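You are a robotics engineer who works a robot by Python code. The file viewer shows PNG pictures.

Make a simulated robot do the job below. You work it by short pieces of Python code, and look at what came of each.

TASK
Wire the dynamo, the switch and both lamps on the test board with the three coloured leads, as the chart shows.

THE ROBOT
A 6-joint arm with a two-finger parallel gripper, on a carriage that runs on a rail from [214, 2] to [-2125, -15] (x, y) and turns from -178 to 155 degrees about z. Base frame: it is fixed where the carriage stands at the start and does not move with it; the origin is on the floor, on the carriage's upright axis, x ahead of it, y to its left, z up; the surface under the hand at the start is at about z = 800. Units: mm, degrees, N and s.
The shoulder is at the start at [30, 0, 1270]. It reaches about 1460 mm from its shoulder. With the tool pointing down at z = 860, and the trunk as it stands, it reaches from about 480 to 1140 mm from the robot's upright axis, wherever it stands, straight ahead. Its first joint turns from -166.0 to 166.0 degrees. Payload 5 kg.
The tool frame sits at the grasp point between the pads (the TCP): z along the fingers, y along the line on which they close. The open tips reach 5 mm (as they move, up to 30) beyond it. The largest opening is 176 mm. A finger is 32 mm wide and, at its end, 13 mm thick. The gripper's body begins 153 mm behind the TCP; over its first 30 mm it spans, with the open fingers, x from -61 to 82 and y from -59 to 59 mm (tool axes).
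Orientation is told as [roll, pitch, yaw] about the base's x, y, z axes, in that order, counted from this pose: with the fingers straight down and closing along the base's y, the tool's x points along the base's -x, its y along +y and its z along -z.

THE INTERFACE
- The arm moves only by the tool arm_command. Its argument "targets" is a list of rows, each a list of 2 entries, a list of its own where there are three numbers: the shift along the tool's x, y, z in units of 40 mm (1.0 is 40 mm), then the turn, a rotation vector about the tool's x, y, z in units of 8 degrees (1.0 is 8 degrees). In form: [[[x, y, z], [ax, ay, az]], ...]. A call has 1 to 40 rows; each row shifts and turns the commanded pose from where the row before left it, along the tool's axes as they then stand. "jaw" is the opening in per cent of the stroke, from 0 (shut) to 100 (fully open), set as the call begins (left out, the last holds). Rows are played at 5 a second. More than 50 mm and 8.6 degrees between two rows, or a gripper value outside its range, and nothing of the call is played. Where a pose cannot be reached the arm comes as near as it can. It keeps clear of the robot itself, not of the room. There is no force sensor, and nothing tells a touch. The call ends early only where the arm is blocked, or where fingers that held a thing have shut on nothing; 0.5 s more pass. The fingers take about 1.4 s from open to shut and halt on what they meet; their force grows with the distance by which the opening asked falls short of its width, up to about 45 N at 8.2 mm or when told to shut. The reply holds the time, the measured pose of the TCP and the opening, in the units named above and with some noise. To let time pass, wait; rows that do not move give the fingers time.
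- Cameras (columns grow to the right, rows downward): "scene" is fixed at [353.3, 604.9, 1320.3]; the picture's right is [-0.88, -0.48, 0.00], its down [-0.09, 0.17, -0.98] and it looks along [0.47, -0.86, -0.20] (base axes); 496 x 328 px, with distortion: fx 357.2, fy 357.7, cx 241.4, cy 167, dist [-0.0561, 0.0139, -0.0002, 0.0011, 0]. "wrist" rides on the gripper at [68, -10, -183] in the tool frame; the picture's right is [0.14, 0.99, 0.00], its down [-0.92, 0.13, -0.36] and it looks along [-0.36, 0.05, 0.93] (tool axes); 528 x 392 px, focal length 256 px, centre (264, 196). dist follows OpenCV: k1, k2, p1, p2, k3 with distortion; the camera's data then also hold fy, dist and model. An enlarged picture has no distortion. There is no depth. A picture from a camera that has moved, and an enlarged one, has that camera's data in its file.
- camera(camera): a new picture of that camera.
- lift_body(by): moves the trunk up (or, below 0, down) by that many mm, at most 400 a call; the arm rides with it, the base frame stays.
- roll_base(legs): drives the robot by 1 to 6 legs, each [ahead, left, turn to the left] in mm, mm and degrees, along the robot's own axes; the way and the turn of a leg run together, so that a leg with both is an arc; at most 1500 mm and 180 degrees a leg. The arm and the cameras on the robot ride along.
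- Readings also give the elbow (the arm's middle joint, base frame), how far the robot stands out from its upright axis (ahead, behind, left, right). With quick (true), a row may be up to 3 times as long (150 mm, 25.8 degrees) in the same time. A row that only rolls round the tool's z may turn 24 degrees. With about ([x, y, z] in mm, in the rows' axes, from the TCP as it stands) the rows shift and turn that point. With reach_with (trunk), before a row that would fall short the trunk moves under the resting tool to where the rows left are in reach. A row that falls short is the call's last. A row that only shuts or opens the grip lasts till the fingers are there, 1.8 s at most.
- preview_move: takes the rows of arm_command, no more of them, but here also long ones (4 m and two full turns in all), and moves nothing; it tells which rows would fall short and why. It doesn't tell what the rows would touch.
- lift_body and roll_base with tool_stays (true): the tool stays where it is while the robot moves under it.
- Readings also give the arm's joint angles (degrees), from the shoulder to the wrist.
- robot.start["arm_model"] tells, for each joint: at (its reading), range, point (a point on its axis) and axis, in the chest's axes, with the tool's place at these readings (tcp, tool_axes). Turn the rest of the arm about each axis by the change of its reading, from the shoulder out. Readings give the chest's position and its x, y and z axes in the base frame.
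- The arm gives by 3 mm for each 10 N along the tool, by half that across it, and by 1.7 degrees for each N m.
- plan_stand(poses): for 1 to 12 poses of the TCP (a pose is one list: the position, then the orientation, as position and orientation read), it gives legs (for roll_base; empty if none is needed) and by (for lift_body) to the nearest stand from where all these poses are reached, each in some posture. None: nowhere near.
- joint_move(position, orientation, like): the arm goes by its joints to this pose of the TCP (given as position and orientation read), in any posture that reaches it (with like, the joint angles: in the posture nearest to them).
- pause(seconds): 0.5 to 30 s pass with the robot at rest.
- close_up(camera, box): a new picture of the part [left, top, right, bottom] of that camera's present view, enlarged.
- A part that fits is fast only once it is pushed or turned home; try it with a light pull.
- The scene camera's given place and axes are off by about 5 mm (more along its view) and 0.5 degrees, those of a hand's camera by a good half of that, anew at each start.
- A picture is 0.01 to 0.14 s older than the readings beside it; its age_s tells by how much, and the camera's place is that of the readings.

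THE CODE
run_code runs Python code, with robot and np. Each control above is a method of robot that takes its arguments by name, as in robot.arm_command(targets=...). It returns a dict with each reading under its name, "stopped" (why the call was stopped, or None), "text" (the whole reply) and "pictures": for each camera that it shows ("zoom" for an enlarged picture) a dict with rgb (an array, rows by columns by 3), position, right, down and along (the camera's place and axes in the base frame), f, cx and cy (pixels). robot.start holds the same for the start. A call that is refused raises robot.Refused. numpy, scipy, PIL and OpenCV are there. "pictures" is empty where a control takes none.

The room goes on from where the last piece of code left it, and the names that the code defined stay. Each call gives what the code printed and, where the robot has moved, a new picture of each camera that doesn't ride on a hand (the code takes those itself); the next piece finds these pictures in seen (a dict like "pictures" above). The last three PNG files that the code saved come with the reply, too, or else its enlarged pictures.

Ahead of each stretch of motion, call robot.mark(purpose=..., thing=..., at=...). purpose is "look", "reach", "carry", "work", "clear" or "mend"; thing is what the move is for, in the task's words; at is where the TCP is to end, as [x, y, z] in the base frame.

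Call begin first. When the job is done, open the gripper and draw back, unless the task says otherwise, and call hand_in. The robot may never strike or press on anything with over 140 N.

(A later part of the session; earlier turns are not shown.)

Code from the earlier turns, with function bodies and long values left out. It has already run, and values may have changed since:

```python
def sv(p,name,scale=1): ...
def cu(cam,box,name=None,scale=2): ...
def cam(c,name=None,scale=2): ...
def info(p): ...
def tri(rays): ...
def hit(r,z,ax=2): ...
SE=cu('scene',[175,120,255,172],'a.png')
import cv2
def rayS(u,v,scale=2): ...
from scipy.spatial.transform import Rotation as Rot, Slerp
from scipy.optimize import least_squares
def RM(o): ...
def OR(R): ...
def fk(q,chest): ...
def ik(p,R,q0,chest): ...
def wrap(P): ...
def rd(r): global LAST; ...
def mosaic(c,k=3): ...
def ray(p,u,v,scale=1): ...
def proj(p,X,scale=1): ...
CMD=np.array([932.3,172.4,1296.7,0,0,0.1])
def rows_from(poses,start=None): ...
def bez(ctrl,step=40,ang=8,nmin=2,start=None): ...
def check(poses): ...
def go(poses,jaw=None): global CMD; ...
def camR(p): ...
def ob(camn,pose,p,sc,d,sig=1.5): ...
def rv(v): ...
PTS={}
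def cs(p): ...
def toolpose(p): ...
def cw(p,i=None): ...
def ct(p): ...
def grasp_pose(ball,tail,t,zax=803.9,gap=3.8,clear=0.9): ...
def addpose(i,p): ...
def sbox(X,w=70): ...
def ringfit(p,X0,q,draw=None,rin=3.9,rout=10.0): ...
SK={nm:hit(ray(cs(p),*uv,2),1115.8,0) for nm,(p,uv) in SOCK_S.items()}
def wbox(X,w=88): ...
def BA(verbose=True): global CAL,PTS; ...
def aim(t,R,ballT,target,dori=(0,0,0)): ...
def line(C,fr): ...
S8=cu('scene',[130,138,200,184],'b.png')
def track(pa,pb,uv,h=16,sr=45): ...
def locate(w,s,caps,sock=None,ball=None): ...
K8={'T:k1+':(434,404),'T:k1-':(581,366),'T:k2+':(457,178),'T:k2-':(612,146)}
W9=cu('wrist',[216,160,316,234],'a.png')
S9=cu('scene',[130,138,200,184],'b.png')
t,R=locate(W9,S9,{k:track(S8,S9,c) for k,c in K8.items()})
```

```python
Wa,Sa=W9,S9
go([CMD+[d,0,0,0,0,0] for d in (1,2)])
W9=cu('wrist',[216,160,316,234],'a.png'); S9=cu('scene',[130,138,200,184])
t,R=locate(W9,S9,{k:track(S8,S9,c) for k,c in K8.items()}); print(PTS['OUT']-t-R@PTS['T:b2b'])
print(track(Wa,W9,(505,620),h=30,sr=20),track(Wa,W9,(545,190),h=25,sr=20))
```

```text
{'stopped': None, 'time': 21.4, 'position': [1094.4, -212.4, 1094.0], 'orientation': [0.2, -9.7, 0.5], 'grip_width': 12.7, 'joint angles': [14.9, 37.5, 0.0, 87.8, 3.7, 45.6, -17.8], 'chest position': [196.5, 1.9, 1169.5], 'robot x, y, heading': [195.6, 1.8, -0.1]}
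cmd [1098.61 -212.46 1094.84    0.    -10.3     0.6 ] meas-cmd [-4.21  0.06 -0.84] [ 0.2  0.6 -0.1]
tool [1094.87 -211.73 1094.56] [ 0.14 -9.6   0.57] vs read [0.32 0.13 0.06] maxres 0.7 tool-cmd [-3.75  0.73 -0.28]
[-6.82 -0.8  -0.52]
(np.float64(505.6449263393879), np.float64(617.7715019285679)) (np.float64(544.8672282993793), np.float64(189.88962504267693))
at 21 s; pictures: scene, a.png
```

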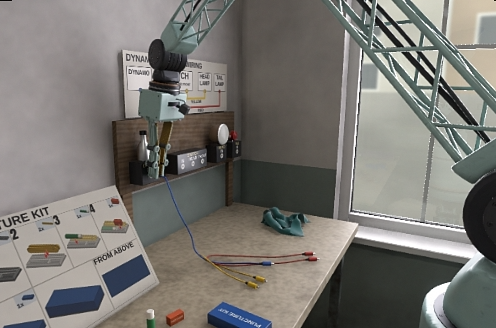

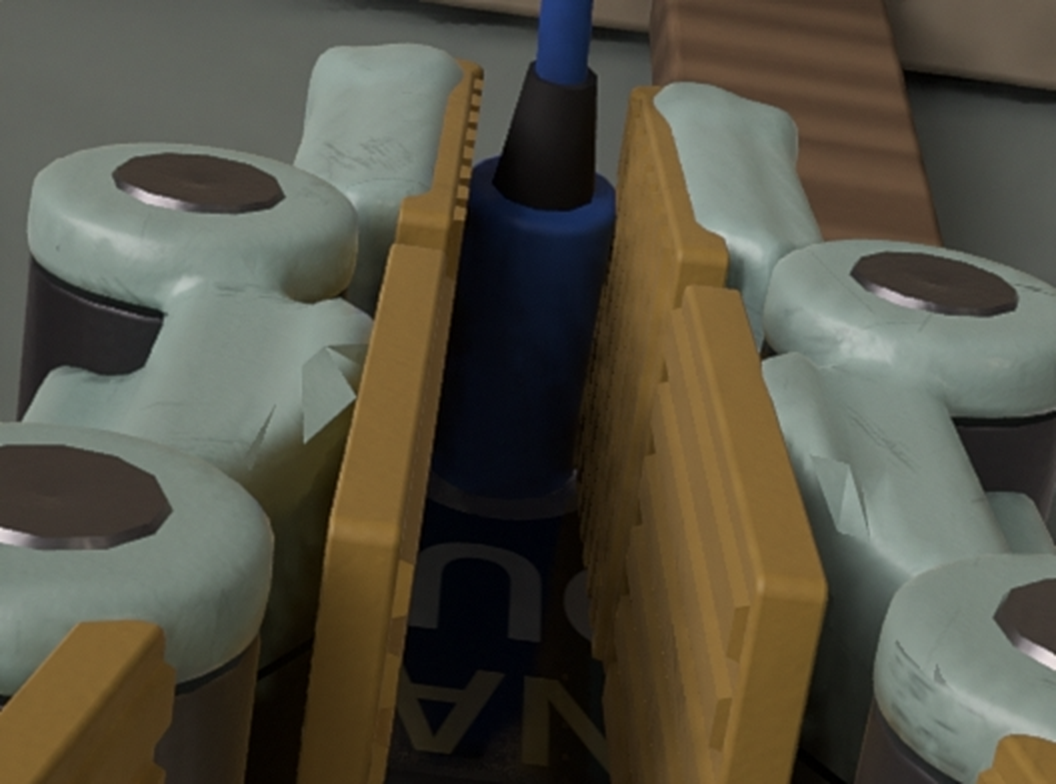

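```python
Wa=W9
go([CMD+[d,0,0,0,0,0] for d in (-3.5,-6.3)])
W9=cu('wrist',[216,160,316,234],'a.png'); S9=cu('scene',[130,138,200,184])
t,R=locate(W9,S9,{k:track(S8,S9,c) for k,c in K8.items()}); print(PTS['OUT']-t-R@PTS['T:b2b'])
print(track(Wa,W9,(505,620),h=30,sr=20),track(Wa,W9,(545,190),h=25,sr=20))
```

```text
{'stopped': None, 'time': 22.0, 'position': [1094.1, -212.4, 1093.7], 'orientation': [0.1, -10.2, 0.7], 'grip_width': 12.7, 'joint angles': [15.1, 37.1, 0.0, 88.6, 4.0, 44.5, -18.3], 'chest position': [197.3, 2.4, 1169.2], 'robot x, y, heading': [196.0, 1.8, -0.1]}
cmd [1092.31 -212.46 1094.84    0.    -10.3     0.6 ] meas-cmd [ 1.79  0.06 -1.14] [0.1 0.1 0.1]
tool [1094.54 -211.84 1094.32] [  0.01 -10.17   0.66] vs read [0.54 0.18 0.52] maxres 0.8 tool-cmd [ 2.22  0.62 -0.52]
[-6.75 -0.66 -0.58]
(np.float64(504.5879559516907), np.float64(623.064413972199)) (np.float64(544.9420271366835), np.float64(190.16304774582386))
at 22 s; pictures: scene, a.png
```

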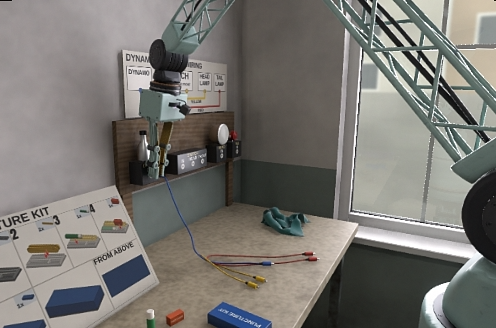

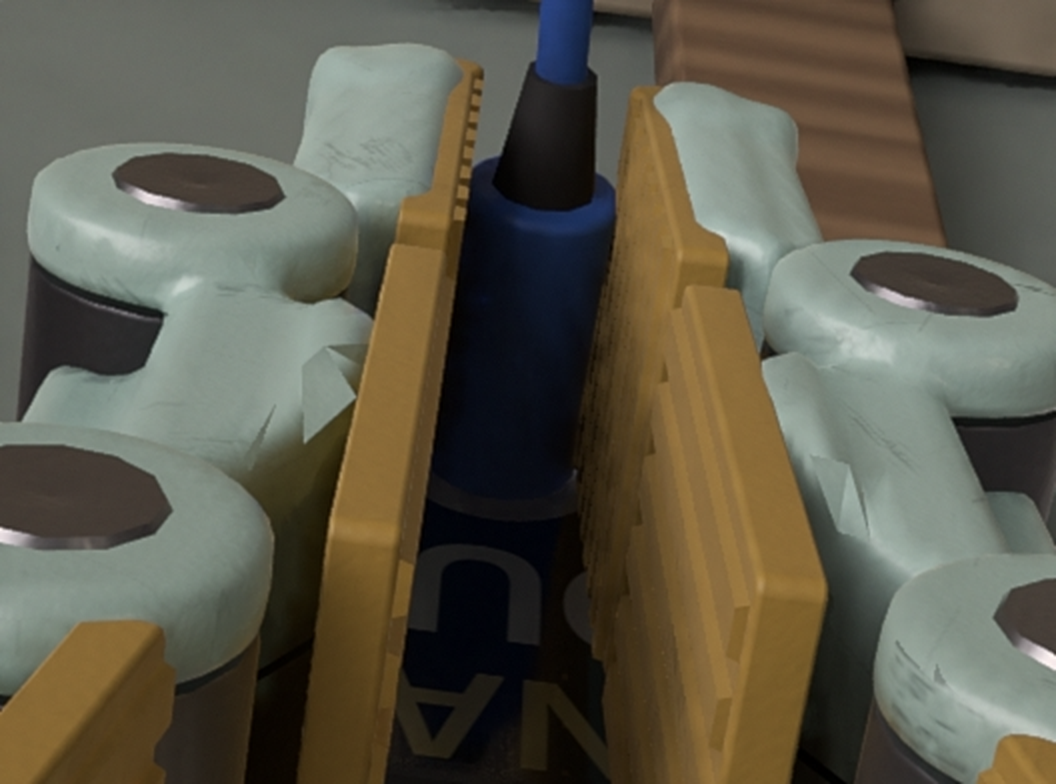

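```python
go([CMD+[-1.6,0,0,0,0,0]])
W9=cu('wrist',[216,160,316,234],'a.png'); S9=cu('scene',[130,138,200,184])
t,R=locate(W9,S9,{k:track(S8,S9,c) for k,c in K8.items()}); print(PTS['OUT']-t-R@PTS['T:b2b'])
print(track(Wa,W9,(505,620),h=30,sr=20),track(Wa,W9,(545,190),h=25,sr=20))
SL2=cu('scene',[180,225,330,324],'b.png'); WL2=cu('wrist',[180,0,340,119],'c.png')
```

```text
{'stopped': None, 'time': 22.4, 'position': [1093.9, -212.4, 1093.6], 'orientation': [0.1, -10.5, 0.6], 'grip_width': 12.7, 'joint angles': [15.1, 37.0, 0.0, 89.0, 4.1, 44.0, -18.3], 'chest position': [197.5, 2.3, 1169.3], 'robot x, y, heading': [195.9, 1.8, -0.1]}
cmd [1090.71 -212.46 1094.84    0.    -10.3     0.6 ] meas-cmd [ 3.19  0.06 -1.24] [ 0.1 -0.2  0. ]
tool [1094.68 -212.   1094.26] [  0.06 -10.55   0.64] vs read [0.47 0.23 0.1 ] maxres 0.8 tool-cmd [ 3.96  0.46 -0.58]
[-7.05 -0.52 -0.71]
(np.float64(504.3997648358345), np.float64(624.2091298699379)) (np.float64(544.946327213198), np.float64(190.22814758121967))
at 22 s; pictures: scene, a.png, b.png, c.png
```

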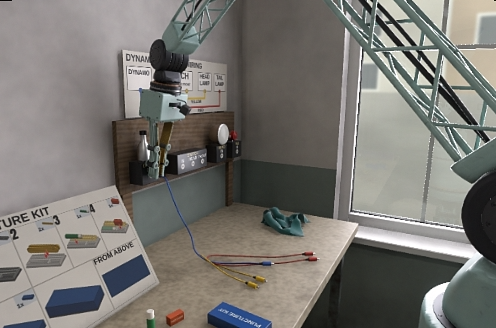

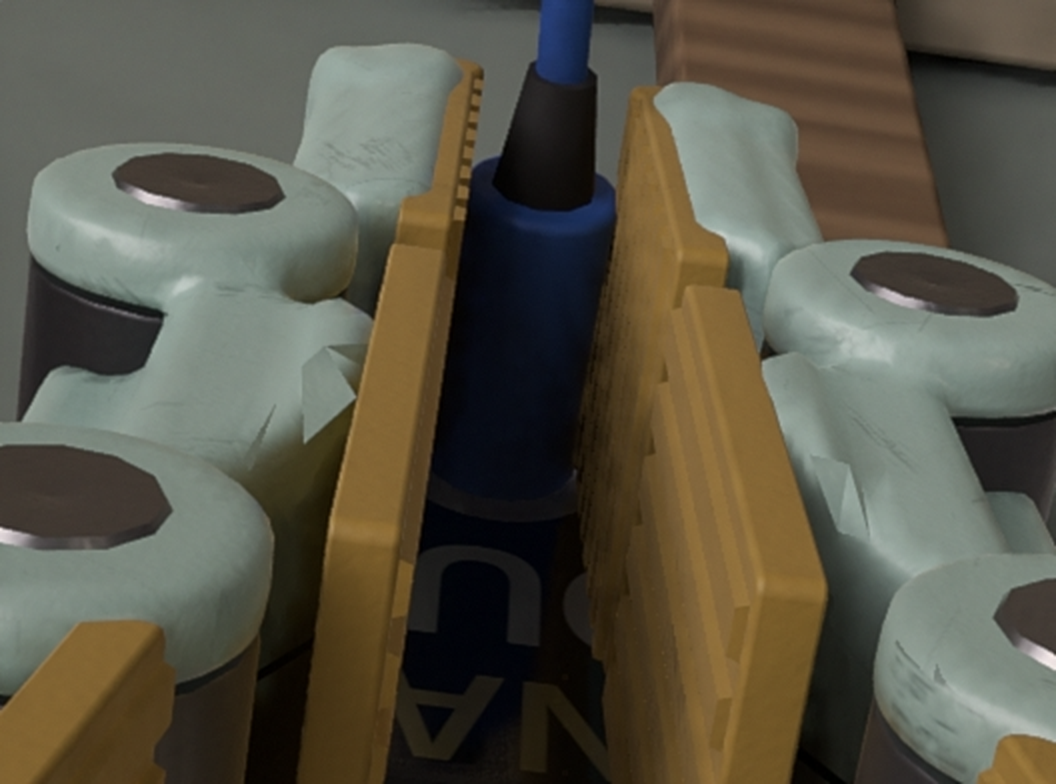

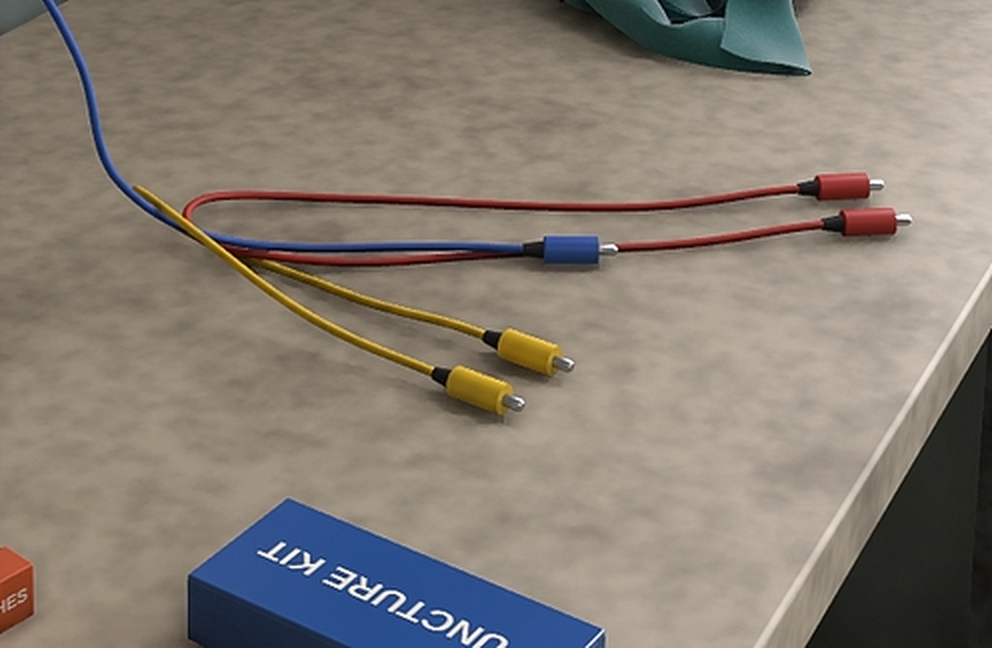

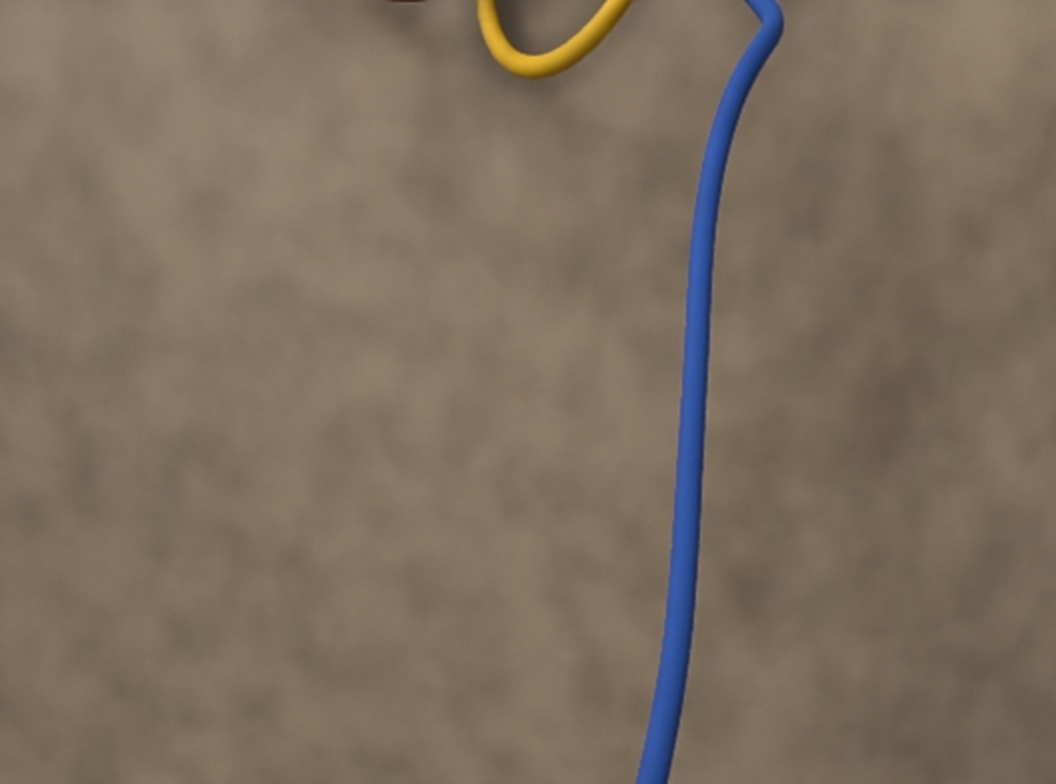

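```python
robot.mark(purpose='clear',thing='blue lead',at=[1085,-212,1120])
go([CMD+[2,0,0,0,0,0]],jaw=16)
def grasp_pose(ball,tail,t,gap=3.8):
    d=(ball-tail)[:2];d=d/np.linalg.norm(d);h=np.degrees(np.arctan2(d[1],d[0]))
    front=(ball[:2]+tail[:2])/2+d*14.7
    s,c=np.sin(np.radians(t)),np.cos(np.radians(t))
    xy=front-d*(gap+15.7*c+28.7*s)
    return np.array([*xy,798.4+.3+15.7*s+29.4*c,0,-t,h])
G=grasp_pose(PTS['r1b'],PTS['r1t'],11);print(G)
OFF=np.array([2,0,0,.05,0,-.1])
H=G-OFF+[0,0,35,0,0,0]
P=bez([CMD+[-10,0,70,0,0,0],[960,-290,1150,0,-11,-25],[715,-455,1010,0,-11,-140],H])
check(P);print(P[:5],P[-4:])
W9=cu('wrist',[216,160,316,234],'a.png')
```

```text
{'stopped': None, 'time': 23.2, 'position': [1093.9, -212.8, 1093.9], 'orientation': [0.2, -10.2, 0.6], 'grip_width': 28.9, 'joint angles': [15.1, 37.1, 0.0, 88.6, 4.2, 44.5, -18.3], 'chest position': [197.0, 2.3, 1169.3], 'robot x, y, heading': [195.7, 1.8, -0.1]}
cmd [1092.71 -212.46 1094.84    0.    -10.3     0.6 ] meas-cmd [ 1.19 -0.34 -0.94] [0.2 0.1 0. ]
[ 691.11 -462.49  830.56    0.    -11.   -142.67]
n 21 min [ 15.15  27.79   0.    88.86 -26.93  24.23 -17.39   0.  ] max [ 39.76  42.06   0.   118.59   3.73  45.39 127.91   0.  ] end [ 39.76  42.06   0.   118.59 -26.93  24.23 127.91   0.  ]
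[[1087.03 -214.54 1111.21   -0.    -10.32   -0.15]
 [1064.76 -226.9  1127.66   -0.    -10.4    -5.32]
 [1037.21 -243.64 1131.13   -0.    -10.5   -13.15]
 [1012.23 -259.27 1128.57   -0.    -10.57  -20.98]
 [ 988.68 -274.2  1123.25   -0.    -10.63  -28.81]] [[ 724.22 -443.3   942.51   -0.03  -10.99 -130.62]
 [ 704.91 -454.66  910.95   -0.04  -11.   -137.9 ]
 [ 693.28 -460.81  882.58   -0.04  -11.   -141.69]
 [ 689.11 -462.49  865.56   -0.05  -11.   -142.57]]
at 23 s; pictures: scene, a.png
```

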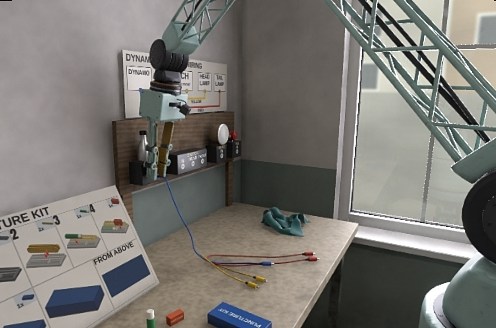

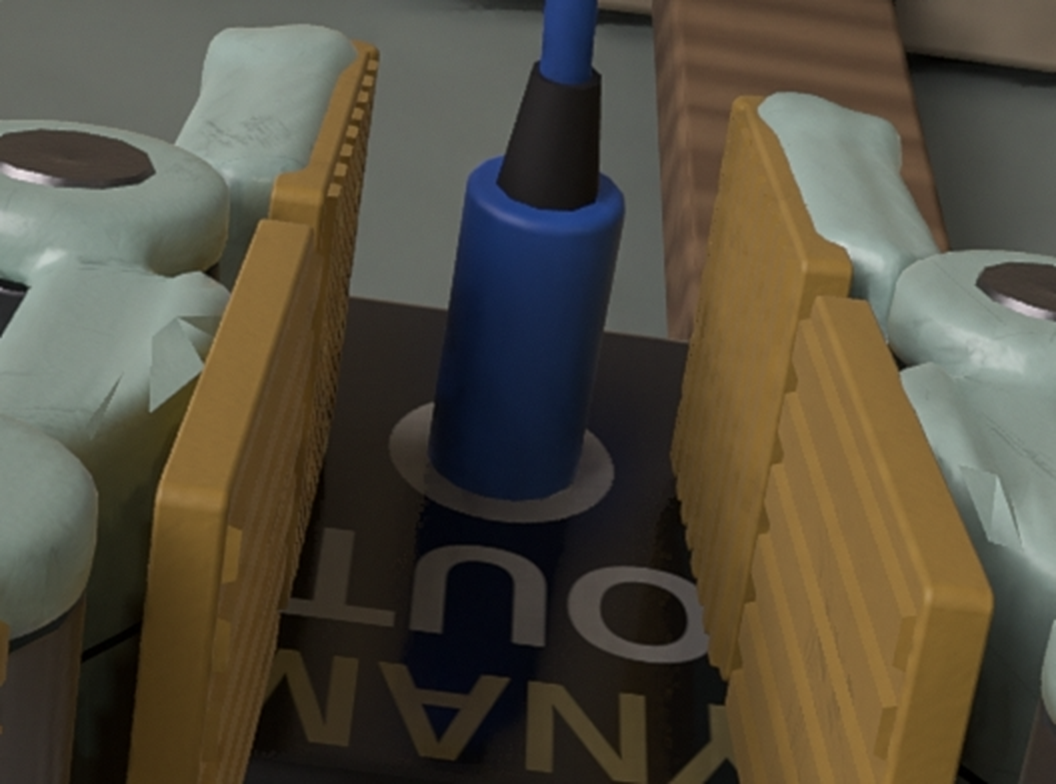

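```python
P=np.vstack([CMD+[-3,0,10,0,0,0],CMD+[-10,-3,24,0,0,-1],P[1:]])
robot.mark(purpose='reach',thing='red lead',at=G[:3].tolist())
go(P)
M10=mosaic('wrist');sv(M10,'a.png')
W10=cu('wrist',[216,140,316,214],'b.png'); S10=cu('scene',[265,232,335,278],'c.png')
```

```text
{'stopped': None, 'time': 28.1, 'position': [689.6, -462.0, 866.7], 'orientation': [0.0, -10.8, -142.4], 'grip_width': 28.9, 'joint angles': [39.9, 42.0, 0.0, 118.7, -26.9, 24.0, 127.7], 'chest position': [197.0, 2.3, 1169.3], 'robot x, y, heading': [195.7, 1.8, -0.1]}
cmd [ 689.11 -462.49  865.56   -0.05  -11.   -142.57] meas-cmd [0.49 0.49 1.14] [0.05 0.2  0.17]
at 28 s; pictures: scene, a.png, b.png, c.png
```

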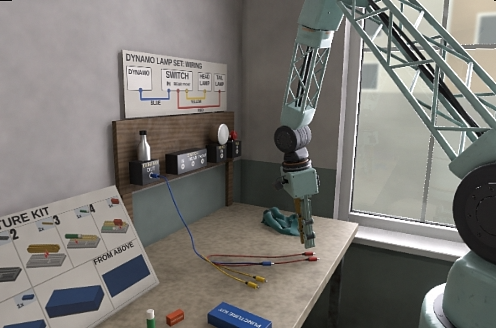

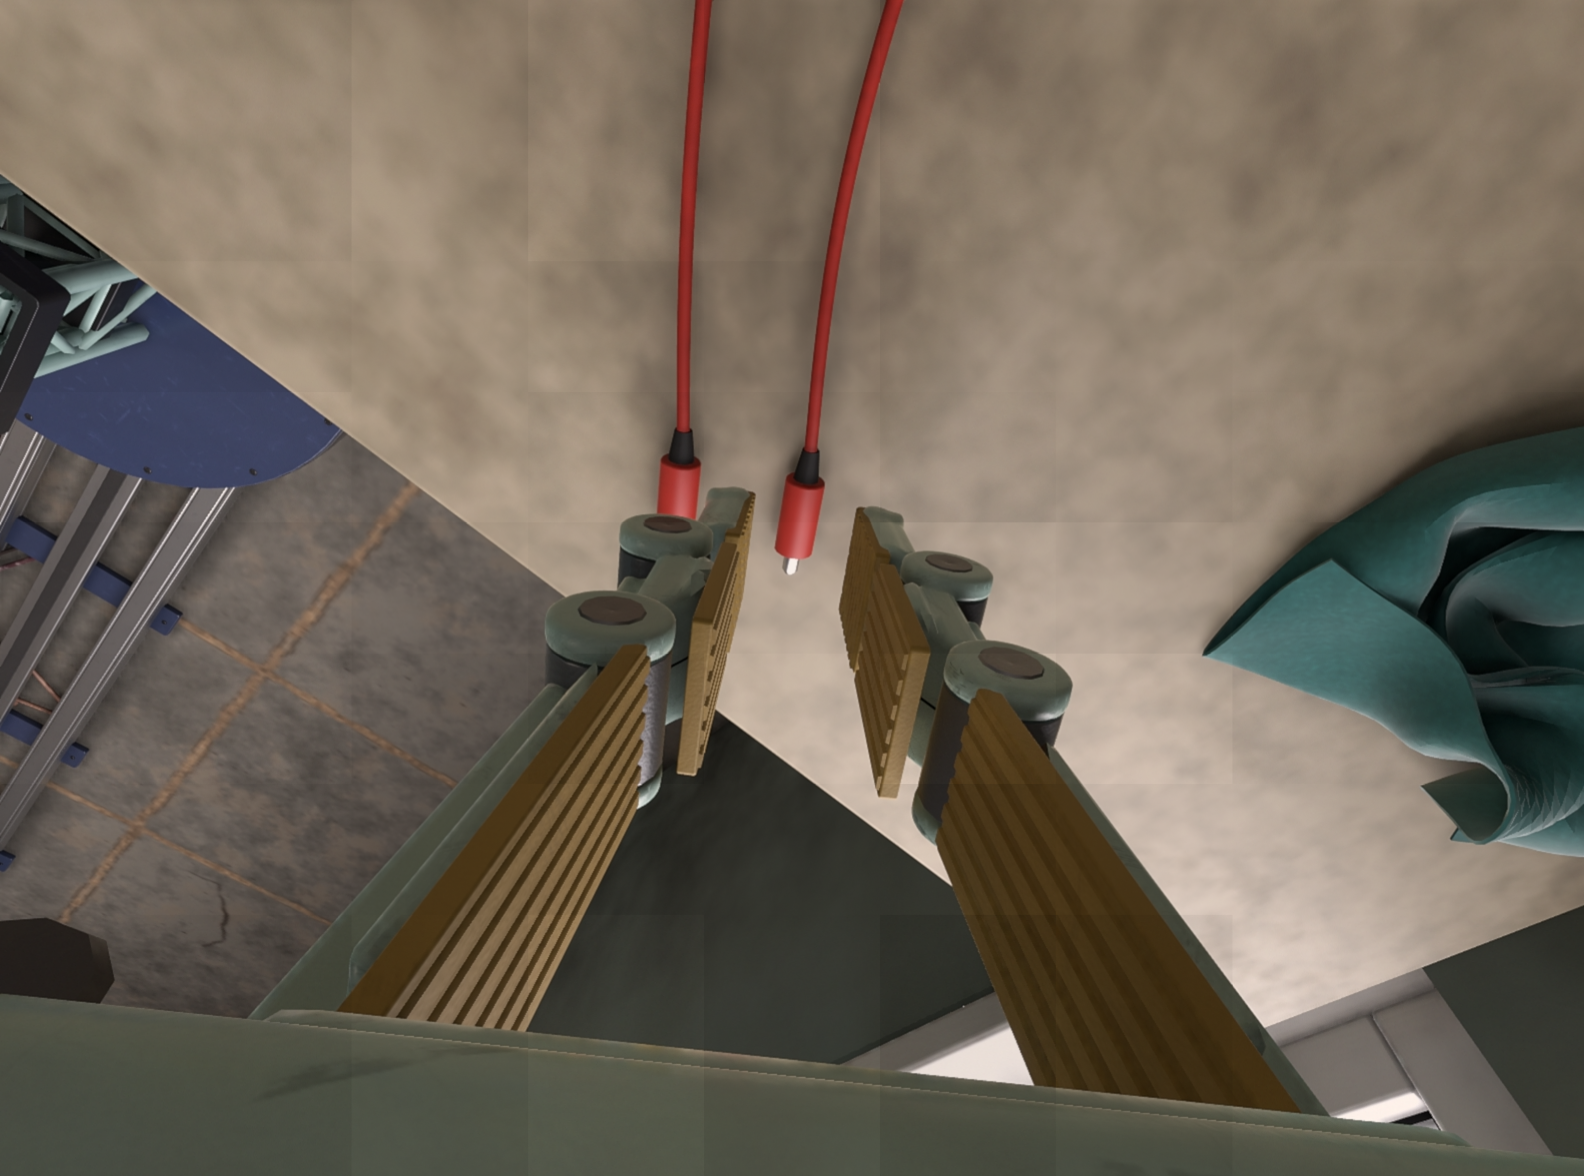

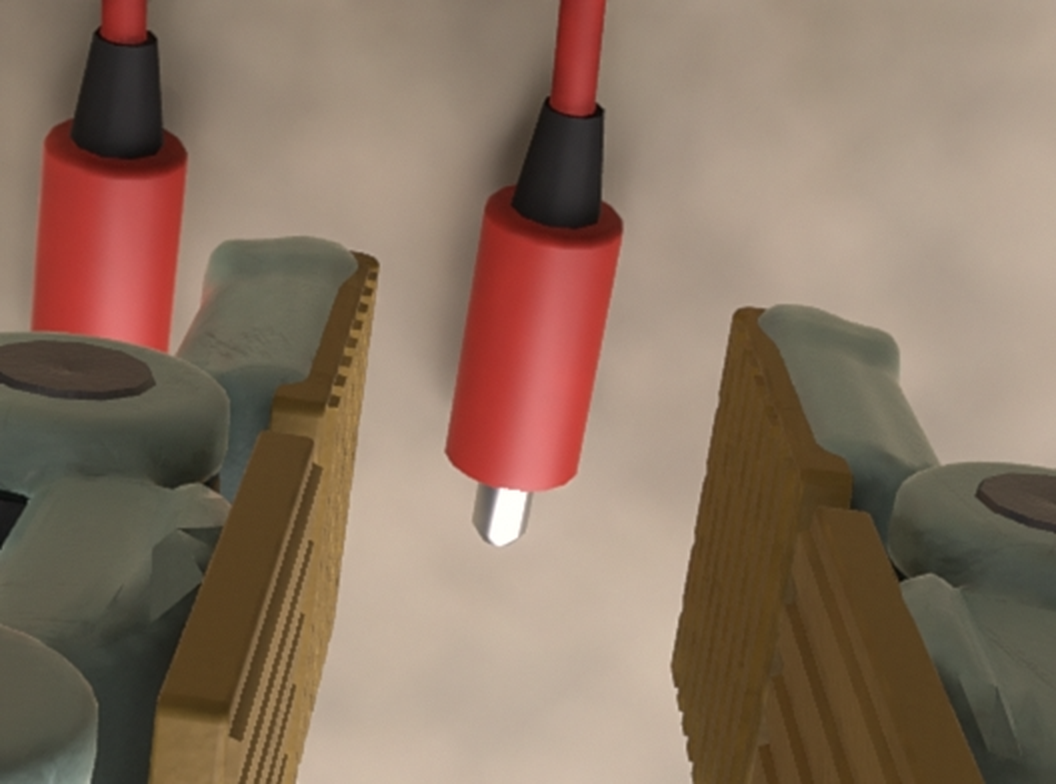

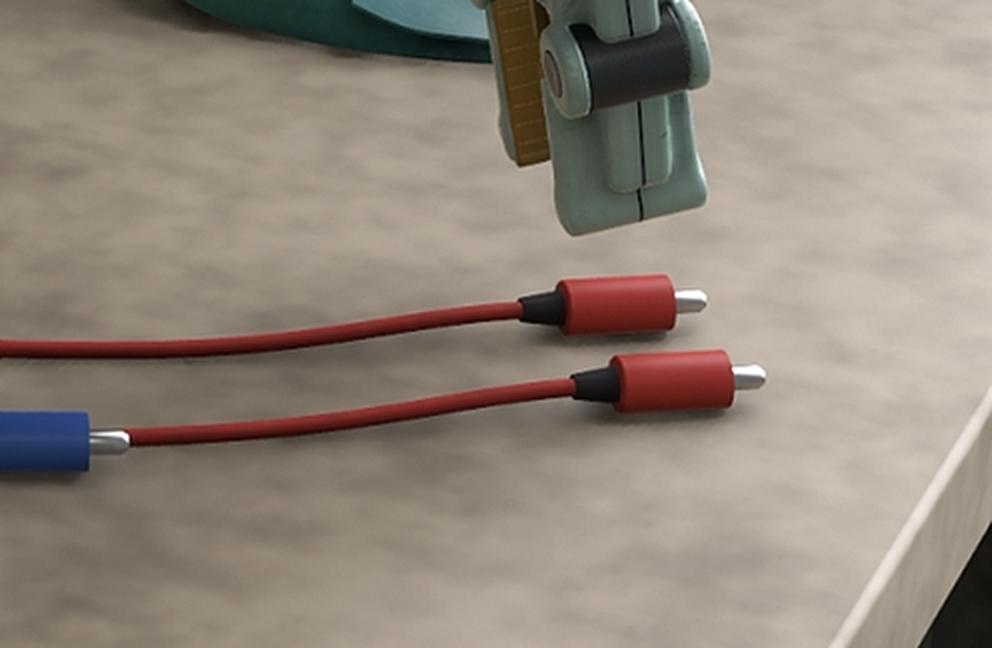

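```python
addpose(10,W10)
ob('w',10,W10,2,dict(r1b=(501,519),r1t=(576,106),r2t=(125,35)),2)
ob('s',10,S10,2,dict(r1b=(696,300),r1t=(520,309),r2b=(754,376),r2t=(574,387)))
ob('w',10,M10,1,dict(cl=(1203,655)),2)
BA(['r1b','r1t','r2b','r2t','OUT','IN','REAR','b2b','T:b2b'])
t,R=CAL['pz'][10]
G=grasp_pose(PTS['r1b'],PTS['r1t'],11);print(G,t,OR(R))
def descend(G,t,R,dz=0):
    C=CMD+np.r_[G[:3]-t,0,0,(G[5]-OR(R)[2]+180)%360-180]+[0,0,dz,0,0,0]
    h=CMD[2]-C[2]
    return [C+[0,0,h*f,0,0,0] for f in (.68,.33,.1,0)]
go(descend(G,t,R,.5))
W11=cu('wrist',[216,160,316,234],'a.png'); S11=cu('scene',[265,232,335,278],'b.png')
print(toolpose(W11)[0])
```

```text
pose 10 [-0.2  -1.29  0.54] [ 0.08  0.05 -0.01]
rms 0.47833914346991 cal [ 2.99 -7.62  1.48  0.02  0.8   0.3   1.21 -0.77  1.33  0.38 -0.02 -0.15
 15.71  4.18 29.33] 
sd [1.23 1.08 1.63 0.08 0.07 0.07 0.35 0.32 0.71 0.07 0.07 0.07 0.16 0.7
 0.73]
IN [1118.43 -372.48 1068.53] [0.78 0.72 0.99]
OUT [1117.06 -212.31 1068.77] [0.42 0.38 0.84]
REAR [1119.27 -432.88 1068.34] [0.99 1.12 1.09]
T:b2b [-24.39  -0.14  29.77] [0.32 0.23 0.87]
b2b [ 725.15 -307.25  805.83] [0.33 0.38 0.84]
r1b [ 665.84 -480.79  805.75] [0.43 0.59 0.94]
r1t [ 700.44 -455.17  805.67] [0.39 0.55 0.94]
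r2b [ 642.11 -448.83  805.83] [0.53 1.23 1.11]
r2t [ 676.42 -423.03  805.54] [0.4  0.49 0.89]
lastpose corr [-0.1  -0.16  0.07 -0.    0.01  0.  ]
[ 691.17 -462.04  830.56    0.    -11.   -143.48] [ 689.4  -462.8   867.04] [   0.04  -10.78 -142.4 ]
{'stopped': None, 'time': 29.1, 'position': [693.1, -462.4, 831.6], 'orientation': [0.1, -11.0, -143.7], 'grip_width': 28.9, 'joint angles': [39.7, 45.2, 0.0, 118.1, -29.2, 22.0, 131.9], 'chest position': [197.0, 2.3, 1169.3], 'robot x, y, heading': [195.8, 1.8, -0.1]}
cmd [ 690.89 -461.72  829.57   -0.05  -11.   -143.65] meas-cmd [ 2.21 -0.68  2.03] [ 0.15  0.   -0.05]
[ 693.85 -463.53  830.4 ]
at 29 s; pictures: scene, a.png, b.png
```

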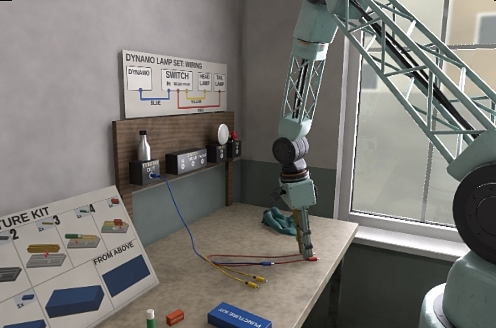

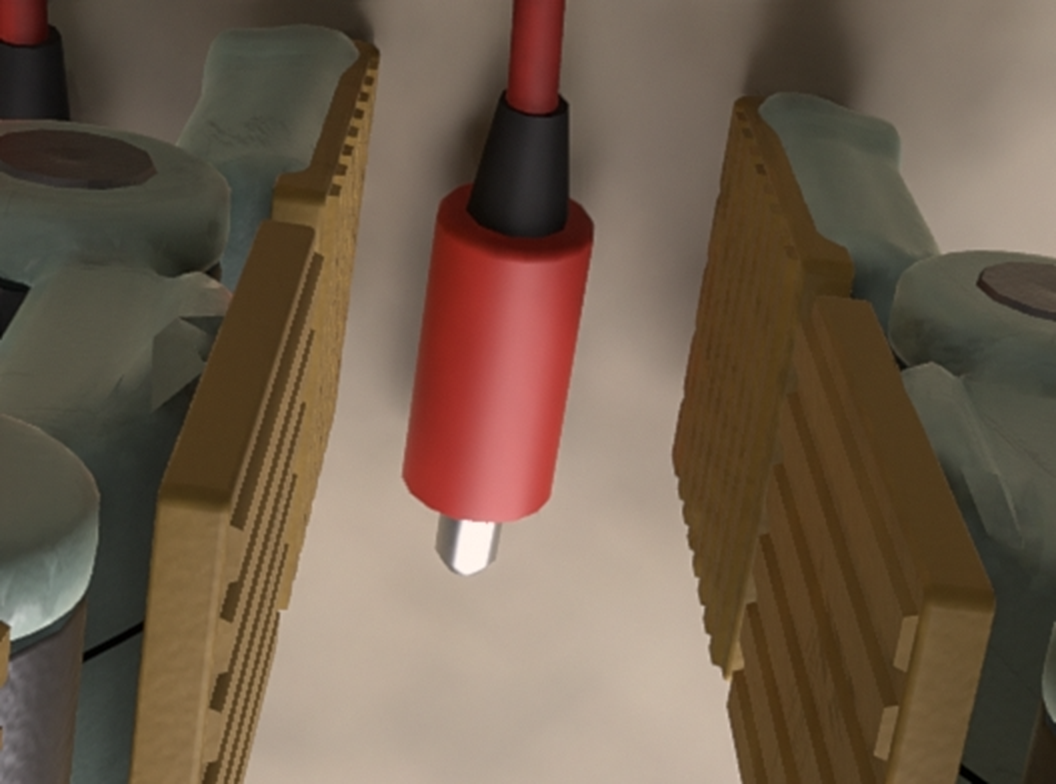

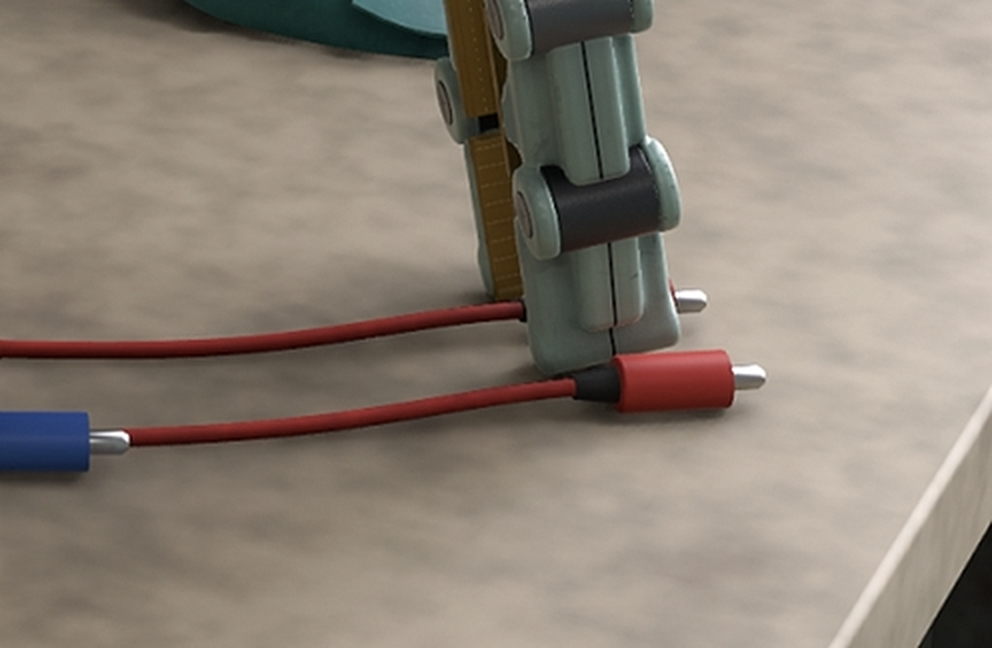

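```python
def est(w):
    t0,R=toolpose(w);R=Rot.from_matrix([R,RM(LAST['orientation'])]).mean().as_matrix();return (t0+LAST['position'])/2,R
def cwe(w,t,R):
    q=dict(w);q['position']=t+R@CAL['PC'];q['right'],q['down'],q['along']=(R@CAL['RC']).T;return q
def plug_on_table(w,b,tl,t,R,sc=2):
    q=cwe(w,t,R);B=hit(ray(q,*b,sc),805.8);Tl=hit(ray(q,*tl,sc),805.6);print('plug',B,Tl,'len',np.linalg.norm(B-Tl));return B,Tl
t,R=est(W11);B,Tl=plug_on_table(W11,(467,544),(536,103),t,R);G=grasp_pose(B,Tl,11);print(G,G[:3]-t)
d=G[:3]-t
go([CMD+np.r_[d[:2]*.8,d[2],0,0,0]],jaw=0)
W12=cu('wrist',[216,160,316,234],'a.png');t12,R12=est(W12);print(t12)
```

```text
plug [ 666.47 -480.87  805.8 ] [ 700.65 -455.62  805.6 ] len 42.490238780094
[ 691.6  -462.31  830.56    0.    -11.   -143.55] [-1.88  0.65 -0.44]
{'stopped': None, 'time': 30.1, 'position': [691.4, -463.1, 830.8], 'orientation': [0.1, -11.1, -143.8], 'grip_width': 12.5, 'joint angles': [39.7, 45.2, 0.0, 118.4, -29.7, 21.9, 132.4], 'chest position': [197.0, 2.3, 1169.2], 'robot x, y, heading': [195.7, 1.8, -0.1]}
cmd [ 689.39 -461.2   829.13   -0.05  -11.   -143.65] meas-cmd [ 2.01 -1.9   1.67] [ 0.15 -0.1  -0.15]
[ 691.   -462.75  830.5 ]
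at 30 s; pictures: scene, a.png
```

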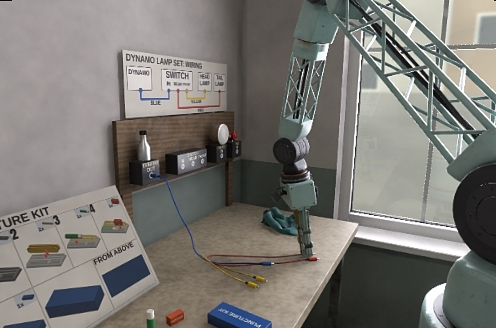

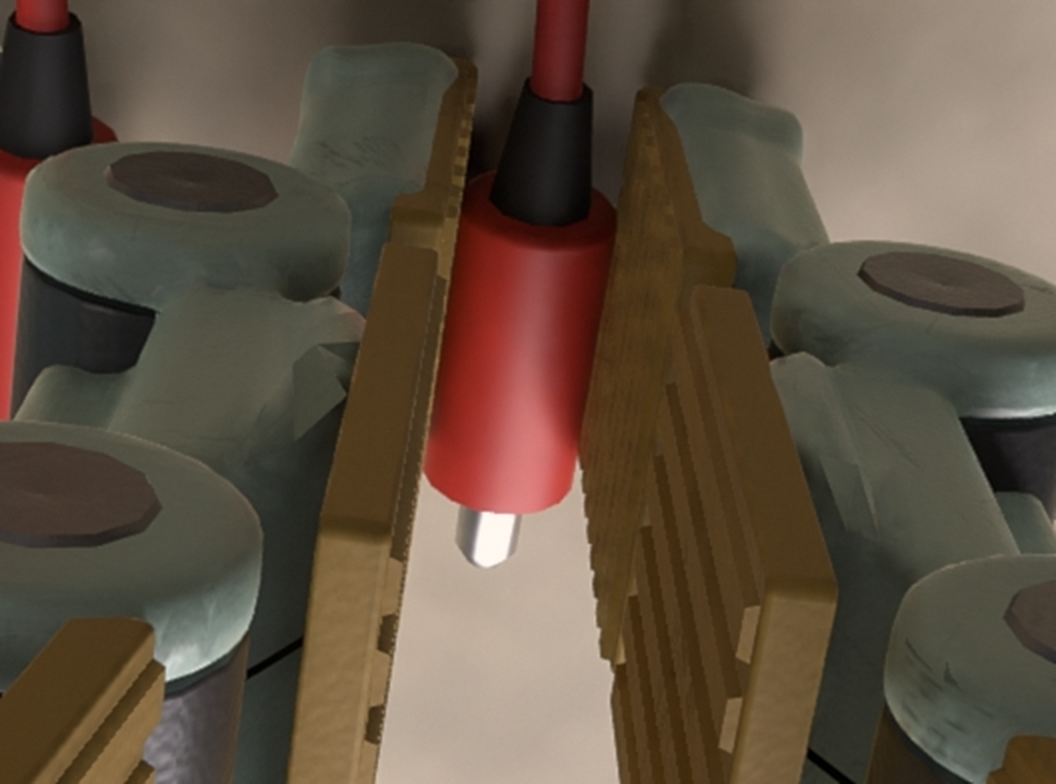

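```python
B,Tl=plug_on_table(W12,(487,539),(559,90),t12,R12);BT=R12.T@(B-t12);TT=R12.T@(Tl-t12);print(BT,TT)
def prepose(sock,BT,dist,tilt=10.7,off=(2,0,-1)):
    o=np.array([0,-tilt,.6]);return np.r_[np.array(sock)-[dist,0,0]-RM(o)@BT-off,o]
E=prepose(PTS['REAR'],BT,18);print(E)
P=bez([CMD+[0,0,140,0,0,0],[830,-440,1100,0,-11,-60],E-[110,0,0,0,0,0],E-[8,0,0,0,0,0]])
P=np.vstack([P,E-[2,0,0,0,0,0],E]);check(P);print(P[-6:])
robot.mark(purpose='carry',thing='red lead',at=E[:3].tolist())
go(P)
WB=[216,160,316,234]
W13=cu('wrist',[212,165,322,247],'a.png'); SB13=sbox(E[:3]+[0,0,15]); S13=cu('scene',SB13,'b.png'); M13=mosaic('wrist');sv(M13,'c.png')
```

```text
plug [ 665.78 -481.24  805.8 ] [ 700.41 -455.75  805.6 ] len 42.99930143253406
[-25.98   0.05  30.22] [16.26 -0.08 22.21]
[1068.13 -433.26 1094.21    0.    -10.7     0.6 ]
n 24 min [ 29.24  30.03   0.    79.09 -28.44  22.89 -34.37   0.  ] max [ 39.62  43.71   0.   118.57   7.17  50.06 130.34   0.  ] end [ 29.24  41.74   0.    79.09   6.92  50.06 -33.86   0.  ]
[[ 978.08 -434.85 1091.96   -0.    -10.75  -11.25]
 [1012.43 -433.81 1093.89   -0.    -10.72   -3.76]
 [1042.95 -433.33 1094.23   -0.    -10.7    -0.01]
 [1060.13 -433.26 1094.21    0.    -10.7     0.6 ]
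 [1066.13 -433.26 1094.21    0.    -10.7     0.6 ]
 [1068.13 -433.26 1094.21    0.    -10.7     0.6 ]]
{'stopped': None, 'time': 35.3, 'position': [1068.4, -434.0, 1095.3], 'orientation': [-0.2, -10.6, 0.6], 'grip_width': 12.5, 'joint angles': [29.3, 41.8, 0.0, 78.9, 6.6, 50.2, -33.6], 'chest position': [197.1, 2.2, 1169.3], 'robot x, y, heading': [195.8, 1.8, -0.1]}
cmd [1068.13 -433.26 1094.21    0.    -10.7     0.6 ] meas-cmd [ 0.27 -0.74  1.09] [-0.2  0.1  0. ]
at 35 s; pictures: scene, a.png, b.png, c.png
```

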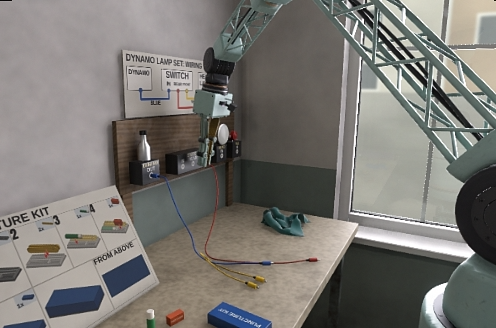

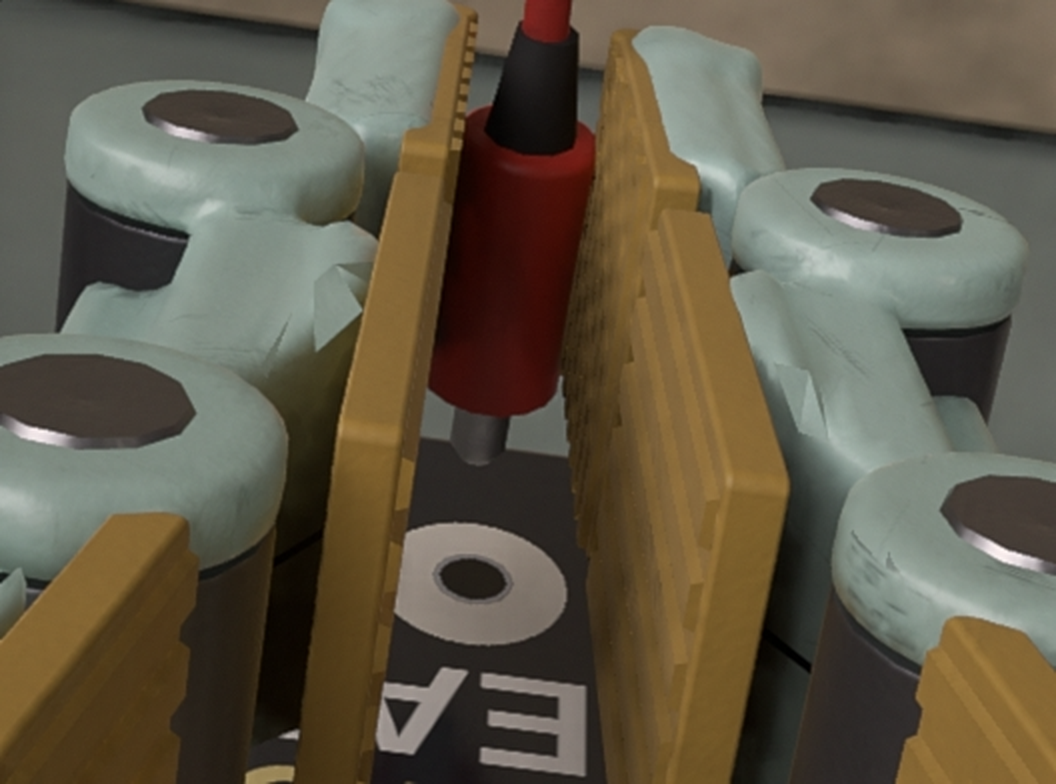

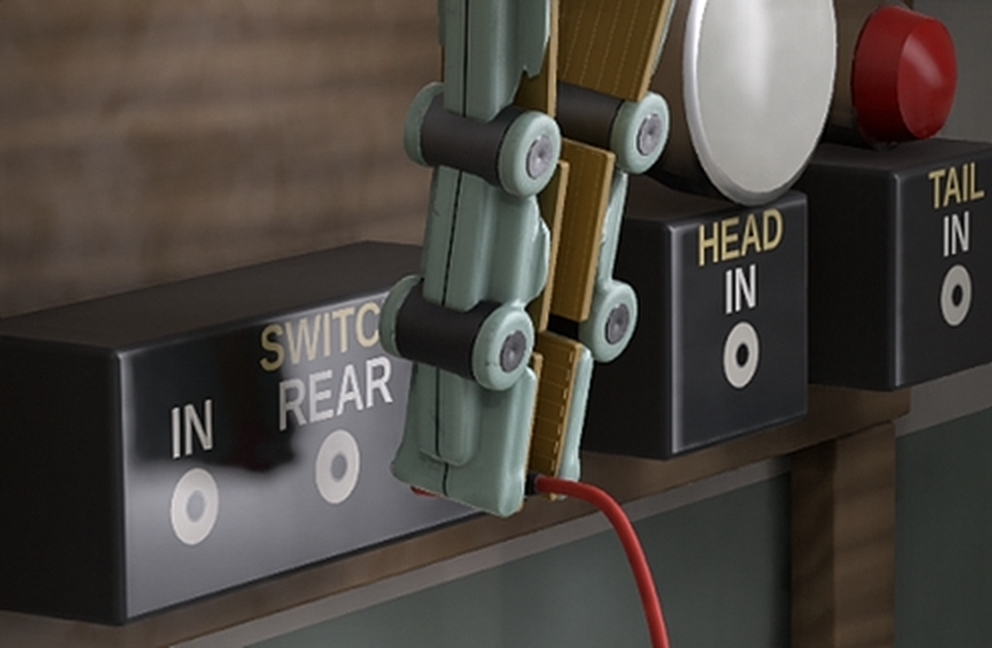

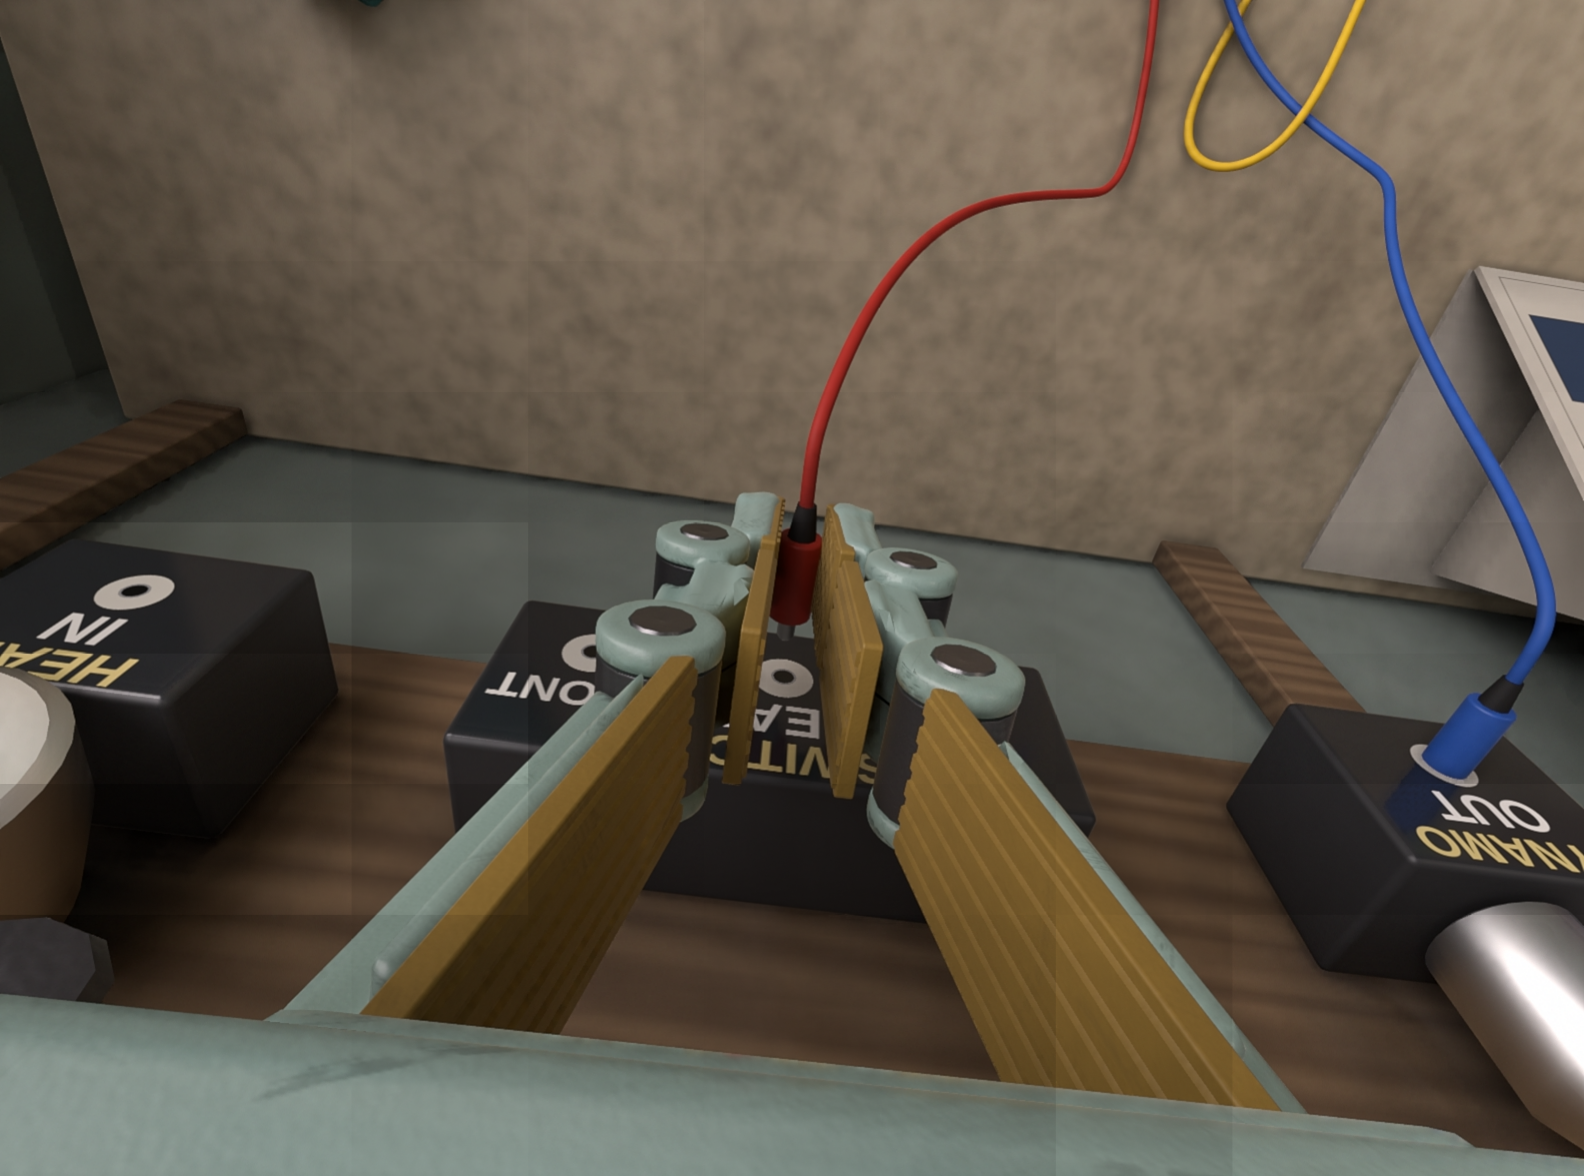

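```python
addpose(13,W13)
K13={'T:k1+':(513,351),'T:k1-':(617,323),'T:k2+':(540,157),'T:k2-':(650,134)}
ob('s',13,S13,2,{**K13,'T:r1t':(537,484)})
ob('w',13,W13,2,{'T:r1t':(548,33)},2)
SK['HEAD']=hit(ray(cs(SE),582,442,2),1120.3,0);SK['TAIL']=hit(ray(cs(SE),771,389,2),1121.5,0);SK['FRONT']=hit(ray(cs(SE),342,509,2),1119.5,0);SK['REAR']=PTS['REAR']
for nm in('REAR','HEAD'):
    p=cu('wrist',wbox(SK[nm]));uv,rr,e=ringfit(p,SK[nm],cw(p),rin=3.2,rout=9.4);print('w',nm,uv,rr,e);ob('w',13,p,1,{nm:uv},.5)
BA(['OUT','IN','REAR','HEAD','T:r1t','T:b2t','T:b2b'])
t,R=CAL['pz'][13];print(t,OR(R),'sock-ball',PTS['REAR']-t-R@BT, proj(ct(W13),BT,2))
sv(W13,'a.png')
```

```text
pose 13 [ 1.04 -1.23 -0.58] [-0.1   0.16  0.02]
w REAR [264.57 192.74] [3.23 9.27] 0.08245199511880075
w HEAD [263.51 195.09] [3.19 9.41] 0.1050361800173758
rms 0.46266910216358137 cal [ 3.51 -7.25  1.12  0.01  0.79  0.25  1.21 -0.74  1.47  0.37 -0.04 -0.1
 15.69  4.29 29.39] 
sd [1.12 0.96 1.34 0.06 0.06 0.06 0.34 0.32 0.7  0.06 0.07 0.07 0.16 0.69
 0.73]
HEAD [1119.76 -632.25 1068.6 ] [0.82 0.93 0.99]
IN [1117.91 -372.41 1068.62] [0.48 0.44 0.83]
OUT [1116.85 -212.48 1068.78] [0.36 0.35 0.79]
REAR [1118.57 -432.61 1068.49] [0.48 0.46 0.82]
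T:b2b [-24.41  -0.19  29.81] [0.31 0.23 0.83]
T:b2t [17.35  0.01 22.35] [0.22 0.2  0.75]
T:r1t [16.09  0.07 22.52] [0.26 0.22 0.84]
lastpose corr [ 0.51  0.17  0.16  0.01 -0.01 -0.03]
[1069.43 -434.45 1095.17] [ -0.24 -10.53   0.58] sock-ball [18.08  1.6  -1.71] [481.91 439.12]
at 35 s; pictures: a.png
```

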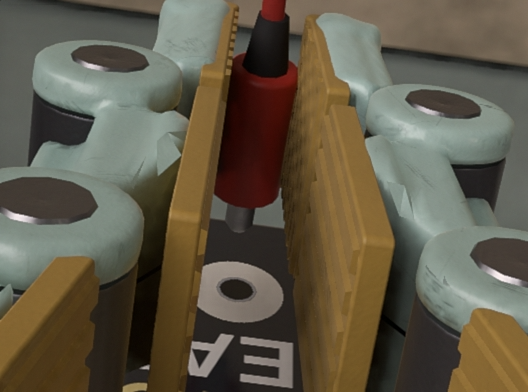

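```python
BT=np.array([-25.7,-.2,30.1])
robot.mark(purpose='work',thing='red lead into switch REAR',at=[1095,-433,1093])
go([CMD+[d,1.5,-1.6,0,0,0] for d in (6,11,13.3,14)])
def look(sock,Sref,K,SBx,ring=True):
    global Wn,Sn,t,R
    Wn=cu('wrist',WB,'a.png'); Sn=cu('scene',SBx,'b.png')
    t,R=locate(Wn,Sn,{k:track(Sref,Sn,c,h=12,sr=50) for k,c in K.items()},sock if ring else None,BT)
    if not ring: print('sock-ball',PTS[sock]-t-R@BT)
look('REAR',S13,K13,SB13)
```

```text
{'stopped': None, 'time': 36.3, 'position': [1082.9, -431.4, 1092.3], 'orientation': [-0.1, -10.5, 0.6], 'grip_width': 12.5, 'joint angles': [28.7, 42.9, 0.0, 76.9, 6.4, 51.1, -32.8], 'chest position': [197.1, 2.2, 1169.3], 'robot x, y, heading': [195.8, 1.8, -0.1]}
cmd [1082.13 -431.76 1092.61    0.    -10.7     0.6 ] meas-cmd [ 0.77  0.36 -0.31] [-0.1  0.2  0. ]
ring [471.28 577.76] [3.2  9.55] 0.09
tool [1084.   -432.1  1092.39] [ -0.12 -10.49   0.62] vs read [ 0.33 -0.02  0.1 ] maxres 0.4 tool-cmd [ 1.88 -0.34 -0.23]
sock-ball [ 3.81 -0.58  1.02]
at 36 s; pictures: scene, a.png, b.png
```

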